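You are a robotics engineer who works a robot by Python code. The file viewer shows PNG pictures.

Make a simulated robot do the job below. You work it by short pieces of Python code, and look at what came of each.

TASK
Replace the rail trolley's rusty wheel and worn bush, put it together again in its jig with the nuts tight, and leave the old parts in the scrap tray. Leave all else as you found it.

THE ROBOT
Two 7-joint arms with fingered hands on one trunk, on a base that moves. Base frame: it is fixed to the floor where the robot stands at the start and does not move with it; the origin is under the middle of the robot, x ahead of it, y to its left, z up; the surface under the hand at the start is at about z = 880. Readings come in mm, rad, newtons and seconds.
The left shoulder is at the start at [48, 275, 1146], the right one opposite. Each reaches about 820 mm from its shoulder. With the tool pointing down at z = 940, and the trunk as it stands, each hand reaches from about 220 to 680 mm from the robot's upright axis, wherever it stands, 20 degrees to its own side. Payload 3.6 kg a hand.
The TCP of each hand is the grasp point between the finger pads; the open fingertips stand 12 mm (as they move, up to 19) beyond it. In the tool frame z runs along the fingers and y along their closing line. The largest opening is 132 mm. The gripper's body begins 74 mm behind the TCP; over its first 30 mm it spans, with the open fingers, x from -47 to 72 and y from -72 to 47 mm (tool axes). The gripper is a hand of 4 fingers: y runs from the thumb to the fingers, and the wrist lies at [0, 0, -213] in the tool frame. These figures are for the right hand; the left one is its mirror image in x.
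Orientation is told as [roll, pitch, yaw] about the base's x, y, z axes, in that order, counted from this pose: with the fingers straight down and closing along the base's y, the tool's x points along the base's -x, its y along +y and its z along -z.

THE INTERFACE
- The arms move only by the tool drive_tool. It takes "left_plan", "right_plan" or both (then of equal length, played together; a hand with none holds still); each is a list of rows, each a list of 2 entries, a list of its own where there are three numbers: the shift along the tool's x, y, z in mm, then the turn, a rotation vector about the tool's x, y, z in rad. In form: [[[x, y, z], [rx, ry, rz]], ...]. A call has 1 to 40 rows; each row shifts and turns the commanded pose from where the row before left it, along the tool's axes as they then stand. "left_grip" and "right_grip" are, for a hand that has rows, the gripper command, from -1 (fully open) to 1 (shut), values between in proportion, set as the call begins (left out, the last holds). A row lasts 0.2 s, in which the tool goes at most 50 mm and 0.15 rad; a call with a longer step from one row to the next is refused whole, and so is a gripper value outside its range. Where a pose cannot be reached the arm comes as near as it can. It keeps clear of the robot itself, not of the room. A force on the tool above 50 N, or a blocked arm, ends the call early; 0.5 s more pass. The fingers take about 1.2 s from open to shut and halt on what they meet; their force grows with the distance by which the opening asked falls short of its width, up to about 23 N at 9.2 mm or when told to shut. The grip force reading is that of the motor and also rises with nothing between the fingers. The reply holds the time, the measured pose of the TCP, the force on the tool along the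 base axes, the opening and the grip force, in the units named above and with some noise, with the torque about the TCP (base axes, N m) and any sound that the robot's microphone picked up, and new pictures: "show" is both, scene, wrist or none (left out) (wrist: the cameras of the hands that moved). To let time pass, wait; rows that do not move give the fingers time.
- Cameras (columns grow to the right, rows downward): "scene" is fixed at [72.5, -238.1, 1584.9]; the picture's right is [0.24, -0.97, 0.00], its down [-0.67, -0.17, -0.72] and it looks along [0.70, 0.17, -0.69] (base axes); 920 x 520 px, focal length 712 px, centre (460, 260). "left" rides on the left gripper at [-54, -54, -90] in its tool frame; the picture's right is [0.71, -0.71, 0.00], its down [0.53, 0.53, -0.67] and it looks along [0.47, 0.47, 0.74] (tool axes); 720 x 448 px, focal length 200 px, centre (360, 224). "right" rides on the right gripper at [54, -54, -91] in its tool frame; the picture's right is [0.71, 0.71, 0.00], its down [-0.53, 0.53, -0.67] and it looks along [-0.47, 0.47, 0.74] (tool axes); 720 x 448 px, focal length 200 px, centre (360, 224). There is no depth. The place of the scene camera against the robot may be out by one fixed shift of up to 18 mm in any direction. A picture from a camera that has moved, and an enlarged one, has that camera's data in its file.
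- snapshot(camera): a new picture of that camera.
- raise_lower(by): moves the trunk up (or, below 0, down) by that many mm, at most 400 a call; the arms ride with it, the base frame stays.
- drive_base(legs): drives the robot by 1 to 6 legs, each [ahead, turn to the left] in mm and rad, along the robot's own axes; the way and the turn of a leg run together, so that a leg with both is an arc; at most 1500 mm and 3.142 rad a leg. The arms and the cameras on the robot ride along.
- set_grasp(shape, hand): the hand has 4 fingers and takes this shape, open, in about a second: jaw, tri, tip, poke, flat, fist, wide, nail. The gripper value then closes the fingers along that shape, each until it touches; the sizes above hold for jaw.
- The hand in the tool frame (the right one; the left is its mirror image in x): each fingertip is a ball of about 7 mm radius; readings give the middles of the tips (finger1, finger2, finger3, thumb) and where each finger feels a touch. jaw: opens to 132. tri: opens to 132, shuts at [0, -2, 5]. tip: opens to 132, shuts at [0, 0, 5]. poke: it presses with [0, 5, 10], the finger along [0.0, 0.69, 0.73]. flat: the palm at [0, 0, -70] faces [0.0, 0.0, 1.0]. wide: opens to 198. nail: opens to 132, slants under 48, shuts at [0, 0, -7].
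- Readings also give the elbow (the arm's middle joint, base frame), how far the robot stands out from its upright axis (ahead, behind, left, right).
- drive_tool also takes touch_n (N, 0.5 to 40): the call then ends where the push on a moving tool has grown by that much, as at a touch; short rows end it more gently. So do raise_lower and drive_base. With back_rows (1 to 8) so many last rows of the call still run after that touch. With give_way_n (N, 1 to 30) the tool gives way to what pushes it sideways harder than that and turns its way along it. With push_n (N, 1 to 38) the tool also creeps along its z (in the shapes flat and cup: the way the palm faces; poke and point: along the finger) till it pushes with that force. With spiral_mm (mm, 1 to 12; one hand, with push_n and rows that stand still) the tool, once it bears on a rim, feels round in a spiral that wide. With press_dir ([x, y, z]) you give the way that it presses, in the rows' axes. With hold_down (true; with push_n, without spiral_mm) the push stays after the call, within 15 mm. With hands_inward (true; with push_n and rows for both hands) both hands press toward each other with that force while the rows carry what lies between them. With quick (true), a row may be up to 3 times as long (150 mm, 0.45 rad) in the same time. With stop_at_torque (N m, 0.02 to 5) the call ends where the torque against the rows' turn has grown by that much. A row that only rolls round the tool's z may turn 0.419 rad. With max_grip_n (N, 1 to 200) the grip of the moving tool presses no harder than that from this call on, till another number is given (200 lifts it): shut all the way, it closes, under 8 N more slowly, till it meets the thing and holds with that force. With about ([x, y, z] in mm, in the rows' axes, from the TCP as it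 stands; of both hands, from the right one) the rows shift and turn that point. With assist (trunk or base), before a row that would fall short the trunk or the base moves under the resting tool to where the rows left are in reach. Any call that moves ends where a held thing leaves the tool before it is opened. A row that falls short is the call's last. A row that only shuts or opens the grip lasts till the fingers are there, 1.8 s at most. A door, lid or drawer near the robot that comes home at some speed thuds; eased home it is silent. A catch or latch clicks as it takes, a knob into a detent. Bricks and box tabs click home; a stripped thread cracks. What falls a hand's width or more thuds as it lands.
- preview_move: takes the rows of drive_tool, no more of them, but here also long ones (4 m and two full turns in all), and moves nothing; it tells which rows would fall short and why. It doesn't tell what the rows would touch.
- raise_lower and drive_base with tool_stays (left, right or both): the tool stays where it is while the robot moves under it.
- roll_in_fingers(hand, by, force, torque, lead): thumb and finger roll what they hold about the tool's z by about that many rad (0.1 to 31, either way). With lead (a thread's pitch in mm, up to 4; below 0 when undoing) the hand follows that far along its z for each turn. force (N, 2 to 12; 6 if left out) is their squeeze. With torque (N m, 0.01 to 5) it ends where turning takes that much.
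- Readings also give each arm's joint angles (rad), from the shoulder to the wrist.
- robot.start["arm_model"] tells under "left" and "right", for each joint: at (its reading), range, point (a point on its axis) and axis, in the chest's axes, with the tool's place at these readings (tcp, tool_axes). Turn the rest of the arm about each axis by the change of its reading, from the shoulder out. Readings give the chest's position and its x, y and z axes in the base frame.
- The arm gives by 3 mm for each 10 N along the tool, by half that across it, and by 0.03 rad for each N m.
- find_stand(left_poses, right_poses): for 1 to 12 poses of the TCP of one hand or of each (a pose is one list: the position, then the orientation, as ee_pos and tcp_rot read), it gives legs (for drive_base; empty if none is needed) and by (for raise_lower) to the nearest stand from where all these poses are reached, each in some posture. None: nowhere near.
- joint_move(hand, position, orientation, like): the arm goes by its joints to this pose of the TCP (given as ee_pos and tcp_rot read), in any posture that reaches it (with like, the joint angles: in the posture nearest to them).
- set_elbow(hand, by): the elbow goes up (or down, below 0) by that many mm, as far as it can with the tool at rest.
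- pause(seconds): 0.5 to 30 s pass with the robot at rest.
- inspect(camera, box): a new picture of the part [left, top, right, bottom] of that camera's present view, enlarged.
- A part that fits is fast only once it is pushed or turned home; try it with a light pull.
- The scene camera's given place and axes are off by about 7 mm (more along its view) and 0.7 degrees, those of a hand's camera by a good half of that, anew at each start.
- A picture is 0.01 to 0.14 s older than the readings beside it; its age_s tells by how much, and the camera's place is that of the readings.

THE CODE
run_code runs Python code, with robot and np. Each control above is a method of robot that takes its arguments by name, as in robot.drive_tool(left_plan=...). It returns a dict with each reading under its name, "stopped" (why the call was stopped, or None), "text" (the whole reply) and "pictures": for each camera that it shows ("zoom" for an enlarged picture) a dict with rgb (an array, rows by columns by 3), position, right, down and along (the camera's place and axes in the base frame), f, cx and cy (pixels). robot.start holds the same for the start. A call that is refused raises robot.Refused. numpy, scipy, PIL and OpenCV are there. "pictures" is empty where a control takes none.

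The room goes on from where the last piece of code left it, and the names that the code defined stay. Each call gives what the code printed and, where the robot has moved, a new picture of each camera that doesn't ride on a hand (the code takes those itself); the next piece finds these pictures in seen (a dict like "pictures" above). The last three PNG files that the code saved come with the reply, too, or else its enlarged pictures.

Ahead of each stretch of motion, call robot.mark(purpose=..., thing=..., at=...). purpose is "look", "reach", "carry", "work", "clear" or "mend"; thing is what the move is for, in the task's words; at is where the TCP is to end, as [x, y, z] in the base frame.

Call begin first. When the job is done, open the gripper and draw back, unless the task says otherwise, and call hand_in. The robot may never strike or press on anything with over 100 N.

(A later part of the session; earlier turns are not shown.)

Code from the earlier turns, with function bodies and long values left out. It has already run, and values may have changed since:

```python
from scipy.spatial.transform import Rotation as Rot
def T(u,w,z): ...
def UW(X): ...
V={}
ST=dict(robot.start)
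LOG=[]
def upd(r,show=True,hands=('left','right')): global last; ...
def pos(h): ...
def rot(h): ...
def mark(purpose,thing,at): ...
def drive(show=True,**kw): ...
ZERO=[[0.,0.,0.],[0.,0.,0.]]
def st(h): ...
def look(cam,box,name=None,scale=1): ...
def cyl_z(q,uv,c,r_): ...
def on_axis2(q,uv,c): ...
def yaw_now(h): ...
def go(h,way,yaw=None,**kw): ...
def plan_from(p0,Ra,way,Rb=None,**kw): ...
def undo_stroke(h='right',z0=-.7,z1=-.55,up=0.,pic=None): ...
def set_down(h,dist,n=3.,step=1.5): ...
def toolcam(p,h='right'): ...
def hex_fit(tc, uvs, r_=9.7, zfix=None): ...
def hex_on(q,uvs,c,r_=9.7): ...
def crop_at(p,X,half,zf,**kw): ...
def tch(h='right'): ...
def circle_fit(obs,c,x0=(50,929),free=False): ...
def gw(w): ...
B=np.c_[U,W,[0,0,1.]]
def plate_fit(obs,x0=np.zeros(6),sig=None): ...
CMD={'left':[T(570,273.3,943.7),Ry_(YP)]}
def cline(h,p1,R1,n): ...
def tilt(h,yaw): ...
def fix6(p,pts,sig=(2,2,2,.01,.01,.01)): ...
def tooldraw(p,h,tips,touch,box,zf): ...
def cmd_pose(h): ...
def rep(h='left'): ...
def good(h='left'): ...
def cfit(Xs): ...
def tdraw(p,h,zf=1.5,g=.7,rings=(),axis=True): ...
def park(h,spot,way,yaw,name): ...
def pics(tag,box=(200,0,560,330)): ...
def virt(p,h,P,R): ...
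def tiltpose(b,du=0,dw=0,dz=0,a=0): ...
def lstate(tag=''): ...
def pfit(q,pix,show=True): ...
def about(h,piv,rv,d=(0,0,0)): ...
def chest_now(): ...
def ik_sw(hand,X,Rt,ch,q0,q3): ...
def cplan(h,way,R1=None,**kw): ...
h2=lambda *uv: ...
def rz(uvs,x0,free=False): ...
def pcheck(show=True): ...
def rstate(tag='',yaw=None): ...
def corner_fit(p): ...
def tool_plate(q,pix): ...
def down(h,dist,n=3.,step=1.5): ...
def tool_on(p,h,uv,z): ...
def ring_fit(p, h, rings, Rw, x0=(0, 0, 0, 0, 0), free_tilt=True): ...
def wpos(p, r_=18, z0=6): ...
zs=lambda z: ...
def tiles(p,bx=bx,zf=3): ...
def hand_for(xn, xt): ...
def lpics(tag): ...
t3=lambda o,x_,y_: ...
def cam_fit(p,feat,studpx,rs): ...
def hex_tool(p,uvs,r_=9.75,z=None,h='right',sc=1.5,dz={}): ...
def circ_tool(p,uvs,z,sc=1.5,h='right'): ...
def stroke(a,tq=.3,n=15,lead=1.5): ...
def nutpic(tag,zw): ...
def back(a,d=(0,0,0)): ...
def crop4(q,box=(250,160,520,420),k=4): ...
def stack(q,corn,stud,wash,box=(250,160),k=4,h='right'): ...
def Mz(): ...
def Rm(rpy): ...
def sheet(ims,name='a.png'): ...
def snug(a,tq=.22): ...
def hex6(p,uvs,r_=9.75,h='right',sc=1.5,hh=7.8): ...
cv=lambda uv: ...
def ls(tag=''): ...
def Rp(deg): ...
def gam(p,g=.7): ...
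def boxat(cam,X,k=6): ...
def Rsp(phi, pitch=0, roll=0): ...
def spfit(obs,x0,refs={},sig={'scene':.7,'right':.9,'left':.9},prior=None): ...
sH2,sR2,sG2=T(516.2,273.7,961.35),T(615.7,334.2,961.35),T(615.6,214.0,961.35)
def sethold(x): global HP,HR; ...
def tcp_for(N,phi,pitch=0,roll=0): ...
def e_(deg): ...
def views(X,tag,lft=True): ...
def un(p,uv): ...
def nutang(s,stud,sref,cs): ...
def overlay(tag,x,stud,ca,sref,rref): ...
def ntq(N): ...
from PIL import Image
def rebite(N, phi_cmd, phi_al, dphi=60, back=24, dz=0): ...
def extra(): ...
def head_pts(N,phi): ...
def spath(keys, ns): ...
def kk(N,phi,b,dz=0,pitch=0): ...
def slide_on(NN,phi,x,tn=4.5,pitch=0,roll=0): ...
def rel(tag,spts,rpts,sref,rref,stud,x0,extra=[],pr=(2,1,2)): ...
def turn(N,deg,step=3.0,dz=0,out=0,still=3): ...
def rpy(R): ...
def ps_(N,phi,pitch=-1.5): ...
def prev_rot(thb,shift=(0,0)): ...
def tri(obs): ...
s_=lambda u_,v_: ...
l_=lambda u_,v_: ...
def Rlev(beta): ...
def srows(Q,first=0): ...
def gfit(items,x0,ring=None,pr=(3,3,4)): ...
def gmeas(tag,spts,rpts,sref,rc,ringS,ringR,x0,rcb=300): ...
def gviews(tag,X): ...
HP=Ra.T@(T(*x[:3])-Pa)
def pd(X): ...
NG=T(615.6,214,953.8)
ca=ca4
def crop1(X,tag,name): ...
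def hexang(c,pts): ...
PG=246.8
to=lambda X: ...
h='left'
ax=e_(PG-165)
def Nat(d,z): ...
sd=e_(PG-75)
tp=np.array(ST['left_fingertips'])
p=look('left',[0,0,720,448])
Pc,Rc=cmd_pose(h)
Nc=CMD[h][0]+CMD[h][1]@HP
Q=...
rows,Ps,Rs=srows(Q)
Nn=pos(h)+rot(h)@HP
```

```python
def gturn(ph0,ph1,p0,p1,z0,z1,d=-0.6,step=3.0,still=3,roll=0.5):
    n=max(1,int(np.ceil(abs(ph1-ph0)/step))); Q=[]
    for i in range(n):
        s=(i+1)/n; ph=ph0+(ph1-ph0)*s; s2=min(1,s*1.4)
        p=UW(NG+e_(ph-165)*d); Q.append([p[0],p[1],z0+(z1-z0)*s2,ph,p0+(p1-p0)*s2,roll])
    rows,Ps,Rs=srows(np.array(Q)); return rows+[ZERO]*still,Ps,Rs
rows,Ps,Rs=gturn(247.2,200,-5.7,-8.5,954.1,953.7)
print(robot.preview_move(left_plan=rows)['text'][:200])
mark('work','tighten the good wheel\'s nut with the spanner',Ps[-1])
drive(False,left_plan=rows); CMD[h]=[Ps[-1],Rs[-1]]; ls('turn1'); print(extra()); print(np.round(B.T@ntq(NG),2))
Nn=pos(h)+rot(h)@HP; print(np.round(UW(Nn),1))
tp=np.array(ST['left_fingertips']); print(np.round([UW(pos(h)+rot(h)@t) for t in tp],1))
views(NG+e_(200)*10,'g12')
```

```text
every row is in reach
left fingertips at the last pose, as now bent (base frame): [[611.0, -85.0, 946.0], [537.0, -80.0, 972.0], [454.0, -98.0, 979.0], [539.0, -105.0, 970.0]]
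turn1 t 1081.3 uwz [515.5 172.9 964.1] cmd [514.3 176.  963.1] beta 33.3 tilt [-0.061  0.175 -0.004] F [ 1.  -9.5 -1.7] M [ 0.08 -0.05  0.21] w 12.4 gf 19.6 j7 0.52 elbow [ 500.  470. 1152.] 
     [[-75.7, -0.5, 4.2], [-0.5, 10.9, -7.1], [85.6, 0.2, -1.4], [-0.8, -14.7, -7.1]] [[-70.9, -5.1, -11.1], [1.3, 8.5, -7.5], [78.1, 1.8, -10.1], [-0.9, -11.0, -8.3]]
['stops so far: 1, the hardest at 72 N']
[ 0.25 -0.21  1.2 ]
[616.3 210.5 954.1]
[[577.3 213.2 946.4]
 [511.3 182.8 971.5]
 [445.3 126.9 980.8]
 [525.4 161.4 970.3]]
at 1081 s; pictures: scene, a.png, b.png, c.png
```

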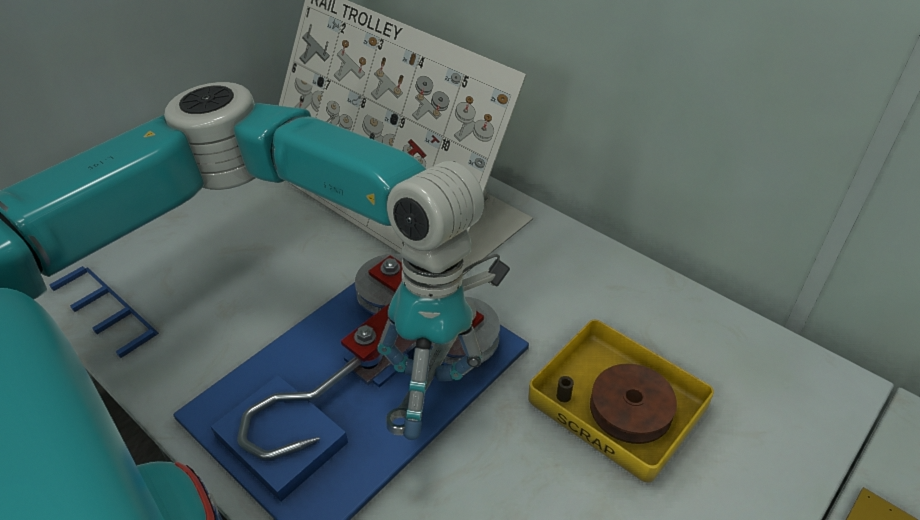

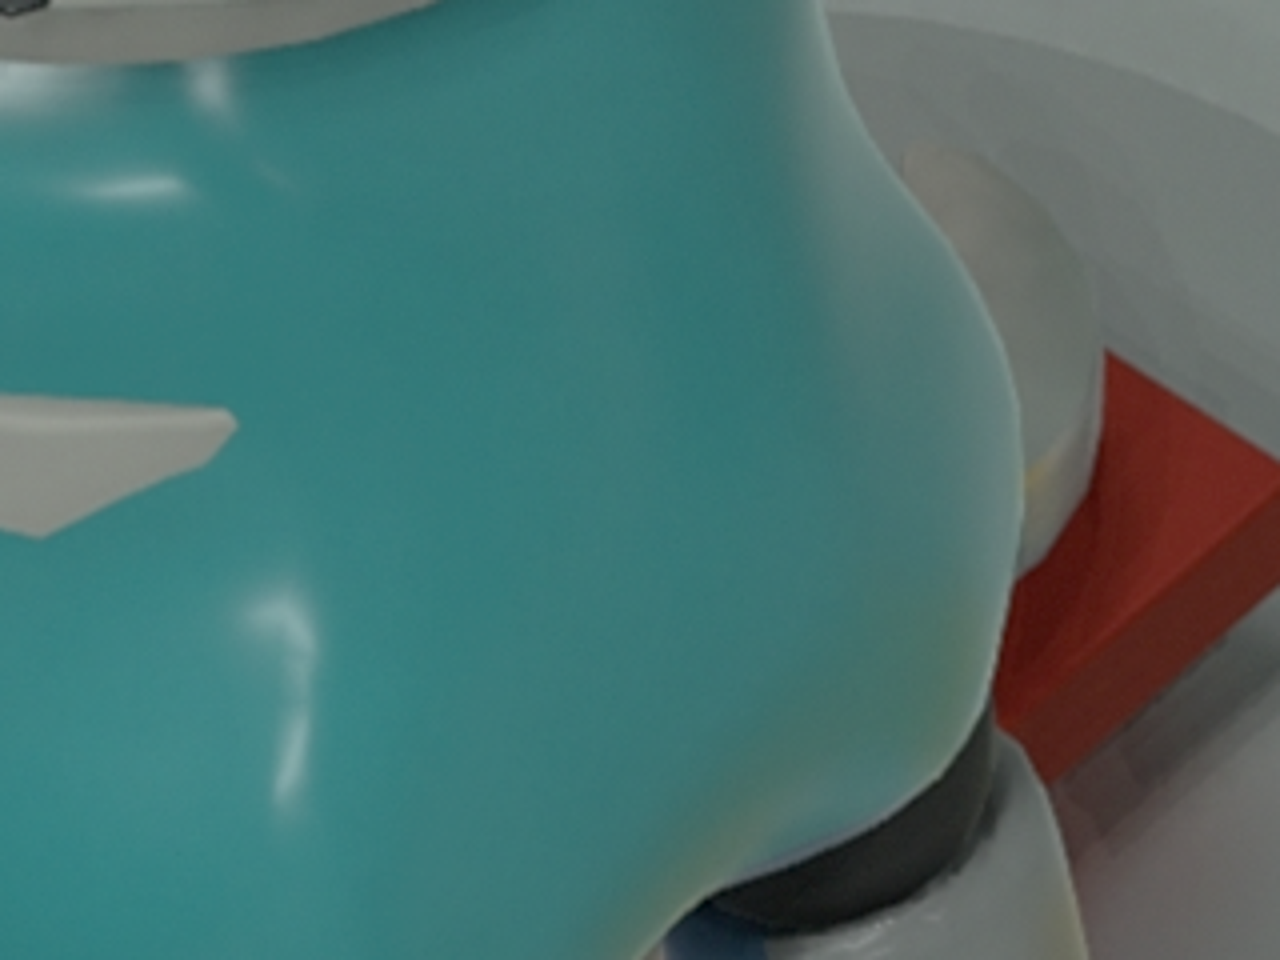

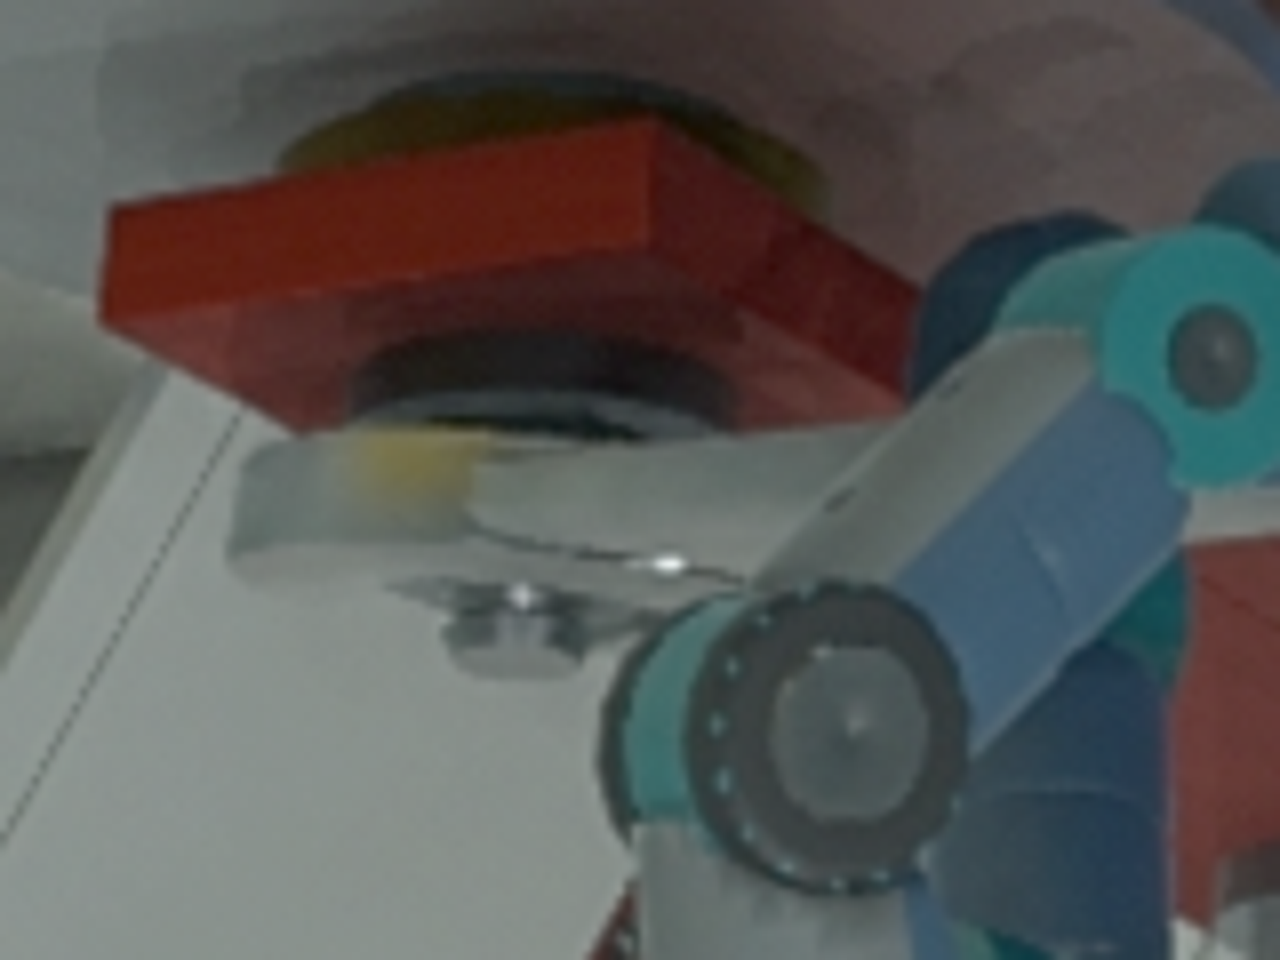

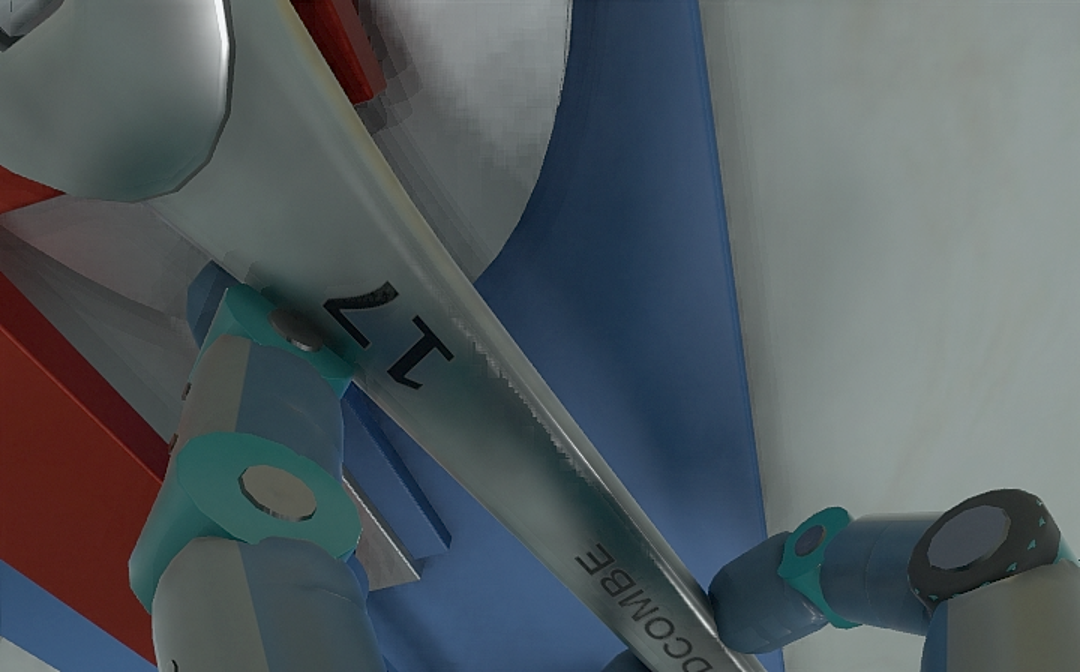

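```python
rows,Ps,Rs=gturn(200,165,-8.5,-8.5,953.7,953.7,d=-0.9)
print(robot.preview_move(left_plan=rows)['text'][:200])
mark('work','tighten the good wheel\'s nut with the spanner',Ps[-1])
drive(False,left_plan=rows); CMD[h]=[Ps[-1],Rs[-1]]; ls('turn2'); print(extra()); print(np.round(B.T@ntq(NG),2))
Nn=pos(h)+rot(h)@HP; print(np.round(UW(Nn),1))
tp=np.array(ST['left_fingertips']); print(np.round([UW(pos(h)+rot(h)@t) for t in tp],1))
views(NG+e_(165)*10,'g13')
```

```text
every row is in reach
left fingertips at the last pose, as now bent (base frame): [[629.0, -69.0, 946.0], [571.0, -24.0, 971.0], [493.0, 10.0, 979.0], [558.0, -45.0, 970.0]]
turn2 t 1084.4 uwz [509.9 235.6 965. ] cmd [510.5 241.  963.1] beta -1.1 tilt [ 0.046  0.179 -0.004] F [ -4.5 -13.   -2.7] M [ 0.17 -0.08  0.62] w 12.2 gf 19.1 j7 -0.066 elbow [ 496.  510. 1151.] 
     [[-75.7, -0.5, 4.2], [-0.5, 10.9, -7.1], [86.0, 0.0, -0.8], [-0.8, -14.7, -7.1]] [[-71.2, -5.1, -10.4], [1.0, 7.1, -7.0], [78.6, 2.6, -8.9], [-0.9, -11.0, -7.0]]
['stops so far: 1, the hardest at 72 N']
[ 0.25 -0.42  2.09]
[614.4 209.7 955. ]
[[583.6 233.9 947.3]
 [512.  246.2 972.4]
 [425.5 237.2 981.2]
 [511.6 220.6 971.2]]
at 1084 s; pictures: scene, a.png, b.png, c.png
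```

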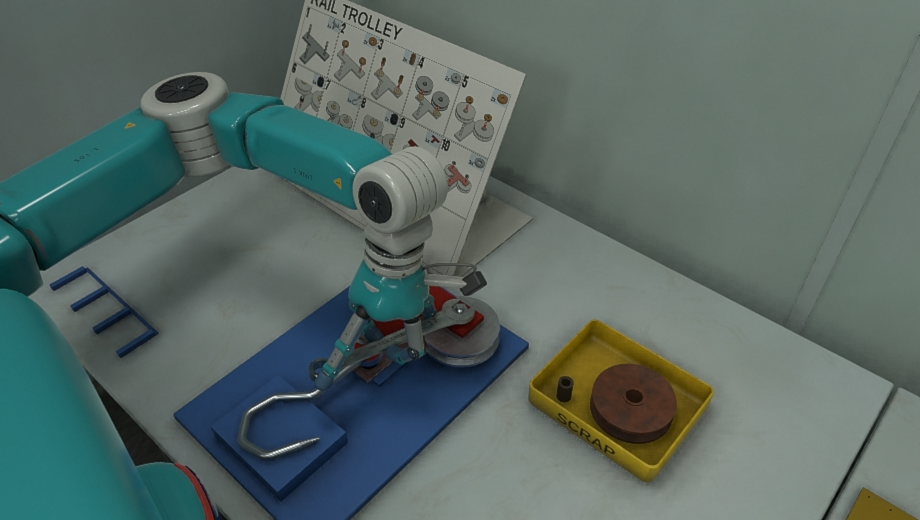

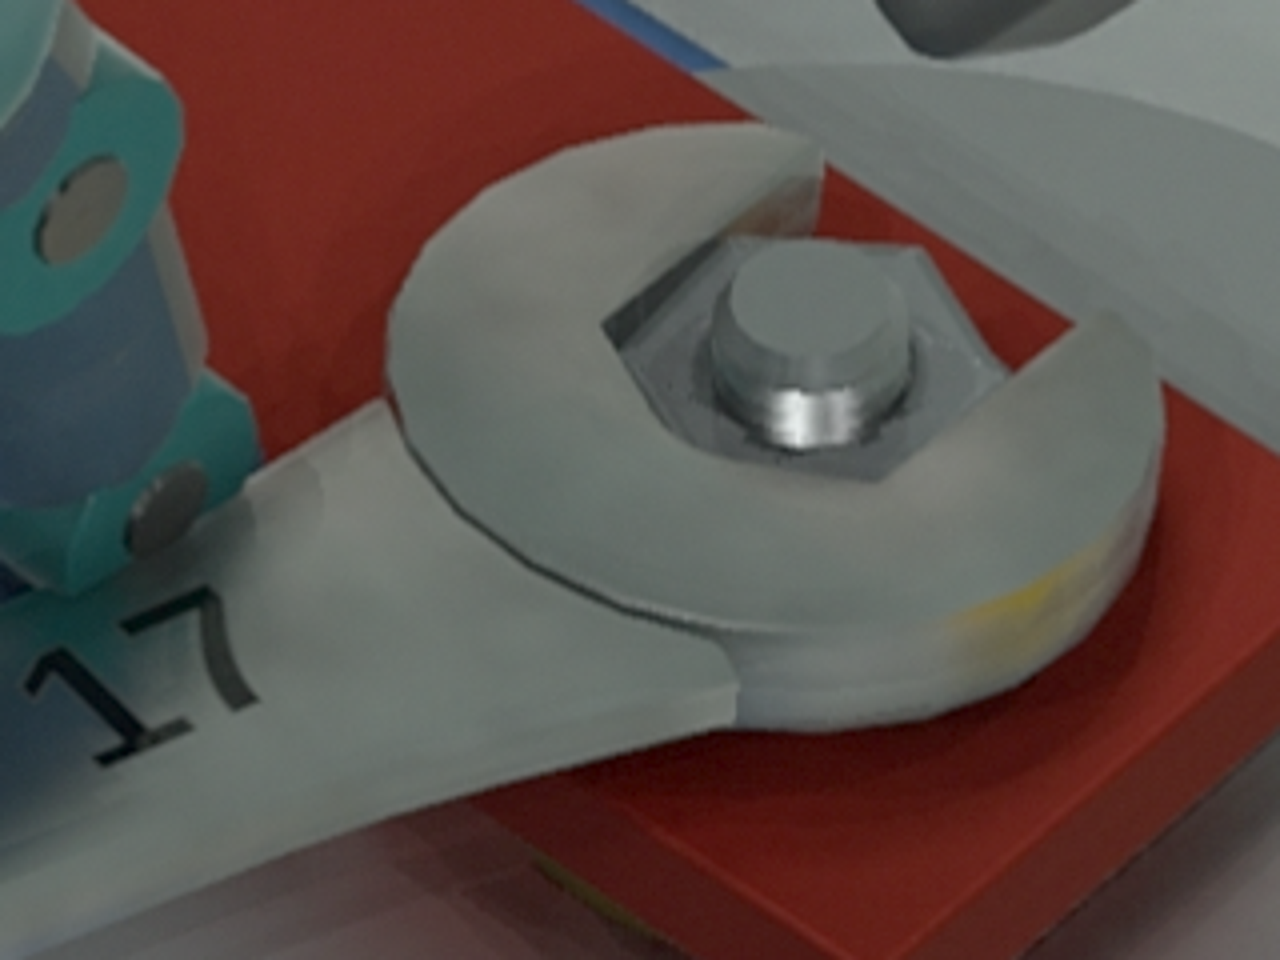

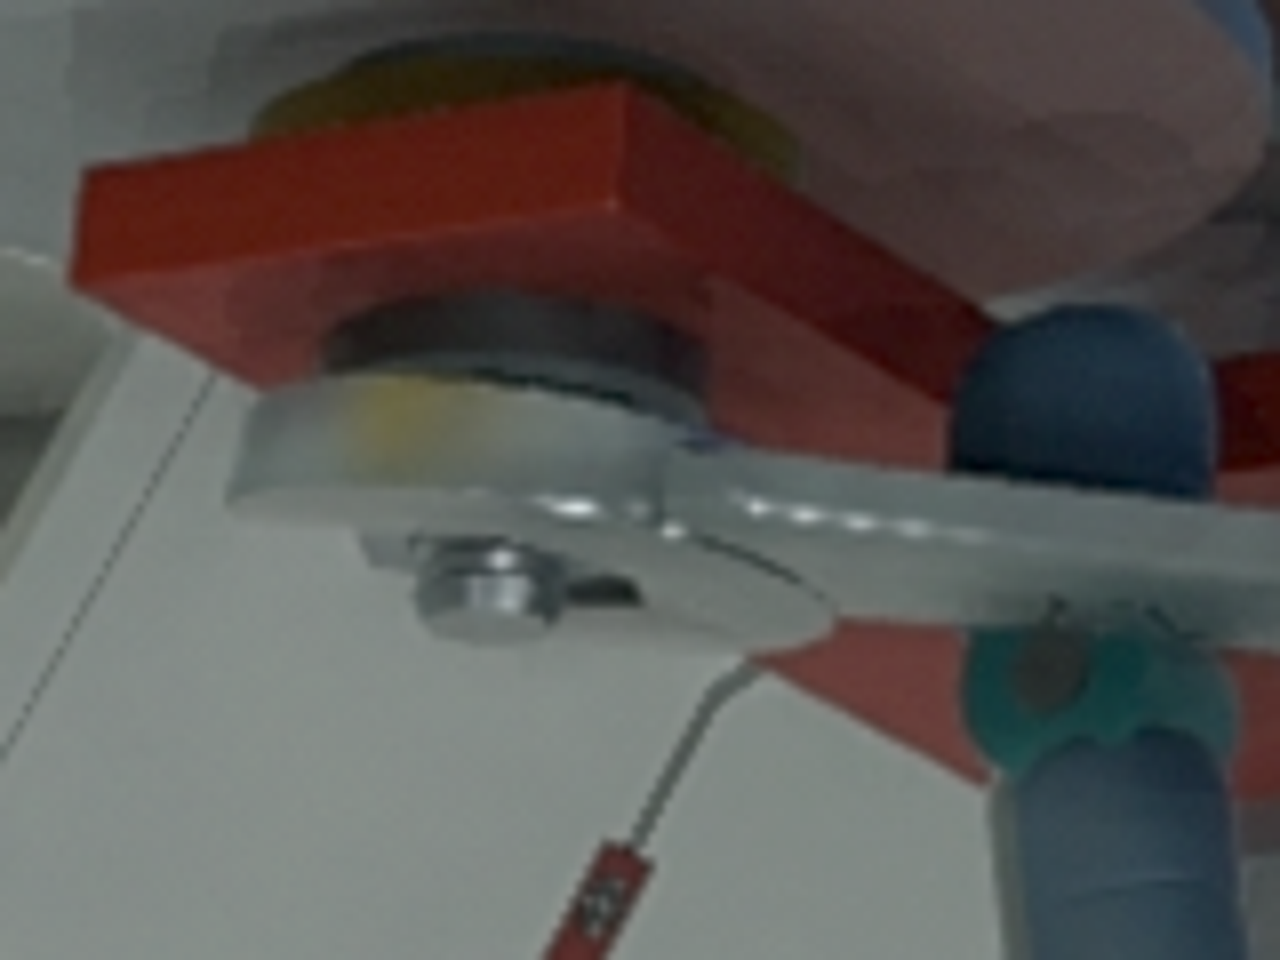

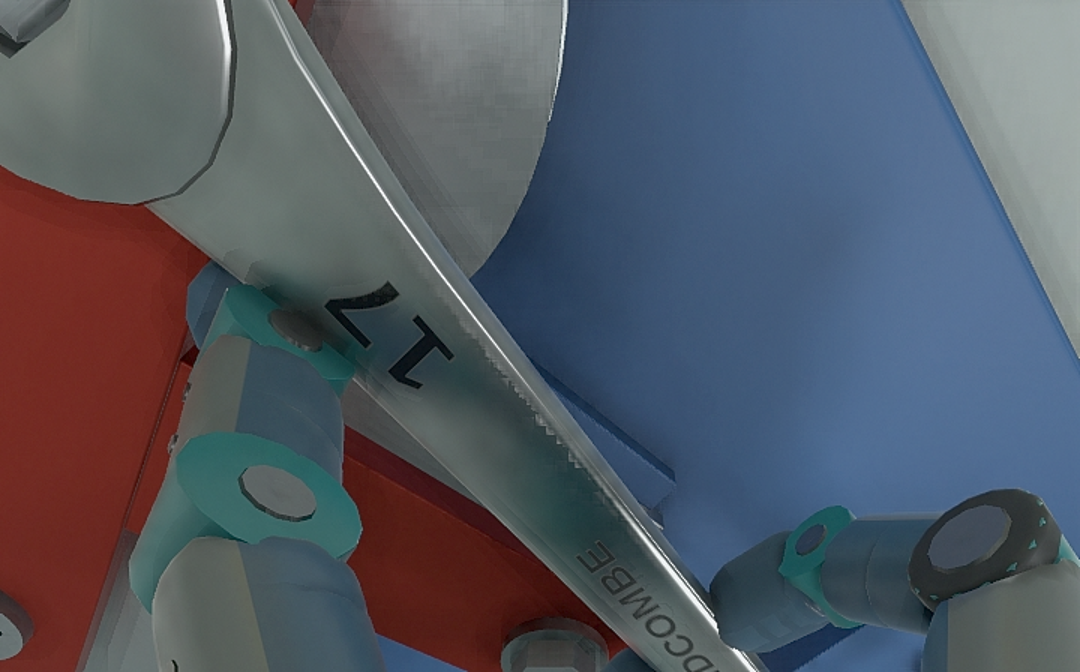

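```python
s=V['sg13']
a=nutang(s,sG2,(820,282),[(731,238),(921,250),(1008,376),(624,352)]); print(a, (22.9-a)%60+60)
print(ca)
# earlier torque log for comparison
for L in LOG[-75:]:
    if 'left_mean force' in L and abs(L['left_moment'][2])>0.15:
        print(L['time_s'],np.round(UW(np.array(L['left_ee_pos'])),1),np.round(UW(np.array(L['left_mean force'])),1),L['left_moment'],L['left_grip_width'])
p=look('scene',[270,0,540,290]); gam(p).save('a.png')
```

```text
centre [2.36 2.12] corners [12.2  5.3  0.8 11.7] r [8.9 8.4 9.5 9.9]
7.568471992846491 75.33152800715351
22.942420732768824
994.0 [575.6 433.7 944.9] [-6.   3.3 -0.7] [-0.04, -0.05, 0.24] 13.8
995.7 [600.9 439.4 944.6] [-7.1  3.7  0.1] [-0.1, -0.05, 0.33] 13.8
997.8 [637.8 438.5 945.8] [-9.3  5.1 -0.9] [-0.1, -0.1, 0.47] 13.3
1006.7 [578.7 434.2 944.2] [-12.3  -0.8  -0.2] [-0.03, -0.01, 0.17] 13.6
1007.8 [582.3 434.4 943.6] [-14.6  -0.3   0.4] [-0.09, -0.03, 0.27] 13.7
1022.5 [451.8 357.  949.1] [-4.7 -1.3 -1.3] [0.03, 0.0, 0.31] 9.4
1025.2 [497.1 377.2 948.2] [-8.  -1.  -0.8] [-0.03, -0.01, 0.51] 9.4
1027.5 [536.4 377.5 948.2] [-12.5   1.6  -0.4] [-0.04, -0.04, 0.73] 9.3
1081.3 [515.5 172.9 964.1] [ 1.  -9.5 -1.7] [0.05, -0.08, 0.21] 12.4
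1084.4 [509.9 235.6 965. ] [ -4.5 -13.   -2.7] [0.11, -0.15, 0.62] 12.2
at 1084 s; pictures: a.png
```

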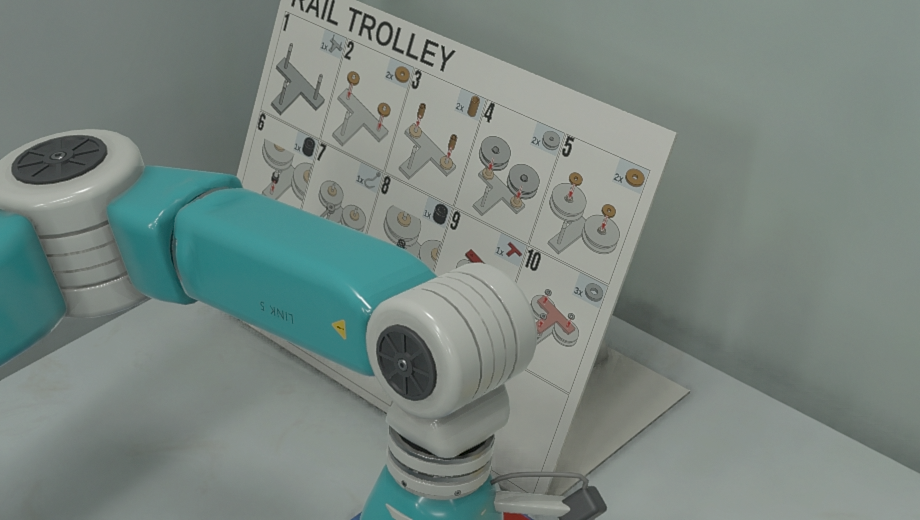

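```python
print(len(LOG))
for L in LOG:
    for hh in('left','right'):
        k=hh+'_mean force' if hh+'_mean force' in L else hh+'_force'
        if k not in L: continue
        Fv=np.array(L[k]); M=np.array(L[hh+'_moment']); P=np.array(L[hh+'_ee_pos'])
        if L['time_s']<600 and np.linalg.norm(Fv[:2])>3 and 930<P[2]<990:
            out=[]
            for nm,S in(('H',sH2),('R',sR2),('G',sG2)):
                r=np.linalg.norm((P-S)[:2]); tq=(M+np.cross((P-S)/1000,Fv))[2]
                if 85<r<135: out.append('%s r%.0f b%.0f tq%.2f'%(nm,r,np.degrees(np.arctan2(*UW(P-S)[1::-1])),tq))
            if out: print(L['time_s'],hh,np.round(UW(Fv),1),out,(L.get('stopped') or '')[:40])
```

```text
419
24.0 right [1.  3.2 1.1] ['R r116 b-149 tq-0.30', 'G r115 b149 tq-0.42'] 
24.6 right [1.  3.  0.2] ['R r116 b-149 tq-0.28', 'G r115 b149 tq-0.40'] 
25.3 right [2.  2.9 0.3] ['R r116 b-149 tq-0.20', 'G r115 b149 tq-0.44'] 
137.8 right [ 2.7 -1.6  0.4] ['R r117 b-148 tq0.34', 'G r116 b149 tq0.01'] 
169.0 right [0.4 3.1 3.8] ['H r115 b-30 tq0.33', 'R r118 b-90 tq0.05'] 
176.8 right [ 3.1 -0.5  1.3] ['H r116 b-31 tq0.10', 'R r120 b-90 tq0.33'] 
233.4 right [ 6.4  3.  14. ] ['H r117 b31 tq-0.16', 'G r120 b89 tq-0.85'] 
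274.0 right [-1.3  3.6  2.2] ['H r115 b32 tq0.46', 'G r121 b91 tq0.18'] 
310.2 right [ 2.1  9.8 12.7] ['H r117 b32 tq0.81', 'G r123 b90 tq-0.29'] 
320.3 right [-8.6  9.1 -0.8] ['H r114 b35 tq1.34', 'G r125 b93 tq0.95'] 
335.7 right [-3.6 -5.6 -0.9] ['H r113 b30 tq-0.38', 'G r116 b91 tq0.39'] 
351.3 right [-2.7 -2.4  2.2] ['H r113 b31 tq-0.09', 'G r118 b91 tq0.30'] 
352.8 right [-2.2 -2.3  0.6] ['H r116 b31 tq-0.07', 'G r119 b90 tq0.29'] 
359.6 right [3.9 1.1 0.4] ['H r116 b31 tq-0.11', 'G r119 b90 tq-0.45'] 
361.7 right [ 2.2  5.  -0.6] ['H r116 b31 tq0.38', 'G r119 b90 tq-0.24'] 
364.0 right [-1.7  2.6  1.4] ['H r118 b31 tq0.38', 'G r121 b89 tq0.21'] 
366.2 right [-3.1  0.9 -0.4] ['H r117 b32 tq0.27', 'G r122 b90 tq0.36'] 
368.3 right [-6.6  6.5  6.5] ['H r116 b34 tq1.03', 'G r125 b92 tq0.77'] 
394.0 left [ 7.3 -4.   7.6] ['H r104 b1 tq-0.20'] 
394.6 left [ 9.4 10.9  4.8] ['H r108 b5 tq1.25']
at 1084 s; pictures: none, as the robot has not moved
```

```python
rows,Ps,Rs=gturn(165,172,-8.5,-8.5,953.7,953.9,d=-1.0,step=2.4,still=2)
mark('clear','spanner off the good wheel\'s nut',Ps[-1])
drive(False,left_plan=rows); CMD[h]=[Ps[-1],Rs[-1]]; ls('ease'); print(extra()); print(np.round(B.T@ntq(NG),2))
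Nn=pos(h)+rot(h)@HP; print(np.round(UW(Nn),1))
views(NG+e_(165)*10,'g14')
for L in LOG:
    if 'left_ee_pos' in L and L['time_s']>700 and UW(np.array(L['left_ee_pos']))[1]>480:
        print(L['time_s'],np.round(UW(np.array(L['left_ee_pos']))),np.round(UW(np.array(L['left_elbow']))),L['left_joint angles'],L.get('robot x, y, heading'),L.get('chest position'))
```

```text
ease t 1085.5 uwz [508.1 226.5 964.1] cmd [507.9 228.  963.3] beta 4.8 tilt [ 0.035  0.181 -0.004] F [-2.4 -0.5 -1. ] M [ 0.   -0.02 -0.04] w 12.1 gf 20.1 j7 0.04 elbow [ 499.  507. 1150.] 
     [[-75.7, -0.5, 4.2], [-0.2, 11.6, -7.2], [85.3, -0.3, 0.3], [-0.8, -14.7, -7.1]] [None, [0.6, 8.5, -6.6], [81.7, 5.2, -4.9], [-0.7, -10.5, -6.6]]
['stops so far: 1, the hardest at 72 N']
[-0.01 -0.15  0.04]
[614.6 211.3 954.2]
944.0 [560. 550. 894.] [ 299.  675. 1141.] [1.401, 0.845, -1.311, 1.379, -1.562, 1.471, -1.803] [171.8, 116.4, -0.234] [178.8, 114.3, 1130.9]
945.6 [559. 549. 880.] [ 302.  673. 1130.] [1.381, 0.834, -1.321, 1.375, -1.58, 1.445, -1.803] [171.8, 116.4, -0.234] [178.7, 114.2, 1130.9]
947.7 [559. 551. 903.] [ 288.  691. 1134.] [1.358, 0.911, -1.248, 1.419, -1.508, 1.403, -1.85] [171.8, 116.4, -0.234] [178.8, 114.3, 1130.9]
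950.0 [561. 548. 879.] [ 302.  673. 1128.] [1.379, 0.831, -1.319, 1.37, -1.583, 1.447, -1.808] [171.8, 116.4, -0.234] [178.3, 114.3, 1130.9]
950.8 [562. 548. 879.] [ 302.  673. 1128.] [1.379, 0.831, -1.318, 1.367, -1.581, 1.447, -1.81] [171.8, 116.4, -0.234] [177.9, 114.2, 1130.8]
951.9 [561. 550. 902.] [ 292.  684. 1136.] [1.381, 0.883, -1.272, 1.403, -1.534, 1.436, -1.831] [171.8, 116.4, -0.234] [179.6, 114.0, 1130.7]
959.5 [426. 499. 928.] [ 244.  721. 1163.] [1.374, 1.094, -1.255, 2.061, -1.546, 1.491, -2.536] [171.8, 116.4, -0.234] [178.1, 112.4, 1132.5]
960.4 [426. 498. 928.] [ 244.  721. 1163.] [1.374, 1.094, -1.255, 2.059, -1.548, 1.491, -2.534] [171.8, 116.4, -0.234] [178.1, 112.3, 1132.5]
962.1 [433. 492. 899.] [ 255.  716. 1147.] [1.33, 1.045, -1.288, 2.035, -1.614, 1.456, -2.541] [171.8, 116.4, -0.234] [178.1, 112.4, 1132.5]
963.9 [432. 493. 892.] [ 253.  717. 1144.] [1.321, 1.042, -1.293, 2.03, -1.627, 1.449, -2.541] [171.8, 116.4, -0.234] [178.1, 112.3, 1132.5]
965.5 [433. 493. 892.] [ 255.  717. 1142.] [1.321, 1.042, -1.295, 2.03, -1.627, 1.447, -2.541] [171.8, 116.4, -0.234] [178.3, 112.4, 1132.4]
966.1 [433. 492. 892.] [ 255.  717. 1142.] [1.321, 1.04, -1.295, 2.03, -1.628, 1.447, -2.541] [171.8, 116.4, -0.234] [178.1, 112.3, 1132.5]
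966.9 [433. 492. 893.] [ 251.  716. 1142.] [1.321, 1.04, -1.293, 2.03, -1.627, 1.447, -2.541] [171.8, 116.4, -0.234] [178.1, 112.3, 1132.5]
967.8 [432. 493. 893.] [ 251.  716. 1142.] [1.321, 1.042, -1.293, 2.03, -1.627, 1.449, -2.541] [171.8, 116.4, -0.234] [178.1, 112.3, 1132.5]
968.8 [432. 491. 893.] [ 251.  716. 1142.] [1.323, 1.042, -1.293, 2.032, -1.625, 1.449, -2.539] [171.8, 116.4, -0.234] [178.1, 112.3, 1132.5]
969.3 [432. 491. 893.] [ 251.  716. 1142.] [1.323, 1.042, -1.293, 2.032, -1.627, 1.449, -2.539] [171.8, 116.4, -0.234] [178.1, 112.3, 1132.5]
972.3 [433. 486. 919.] [ 253.  715. 1149.] [1.351, 1.042, -1.241, 2.046, -1.583, 1.503, -1.452] [171.8, 116.4, -0.234] [178.1, 112.3, 1132.5]
973.2 [433. 485. 919.] [ 253.  715. 1149.] [1.349, 1.042, -1.241, 2.046, -1.583, 1.503, -1.454] [171.8, 116.4, -0.234] [178.1, 112.3, 1132.5]
977.1 [434. 487. 892.] [ 254.  714. 1138.] [1.307, 1.019, -1.271, 2.03, -1.639, 1.47, -1.475] [171.8, 116.4, -0.234] [178.1, 112.4, 1132.5]
978.4 [434. 486. 882.] [ 258.  713. 1132.] [1.292, 1.009, -1.281, 2.023, -1.663, 1.457, -1.475] [171.8, 116.4, -0.234] [178.2, 112.3, 1132.5]
979.9 [434. 486. 882.] [ 258.  713. 1132.] [1.292, 1.009, -1.281, 2.023, -1.663, 1.457, -1.475] [171.8, 116.4, -0.234] [178.2, 112.3, 1132.5]
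981.7 [434. 487. 912.] [ 258.  715. 1142.] [1.353, 1.038, -1.232, 2.039, -1.578, 1.513, -1.475] [171.8, 116.4, -0.234] [178.8, 114.1, 1124.0]
982.5 [433. 487. 912.] [ 258.  715. 1142.] [1.353, 1.038, -1.234, 2.039, -1.578, 1.513, -1.475] [171.8, 116.4, -0.234] [178.8, 114.1, 1124.0]
at 1086 s; pictures: scene, a.png, b.png, c.png
```

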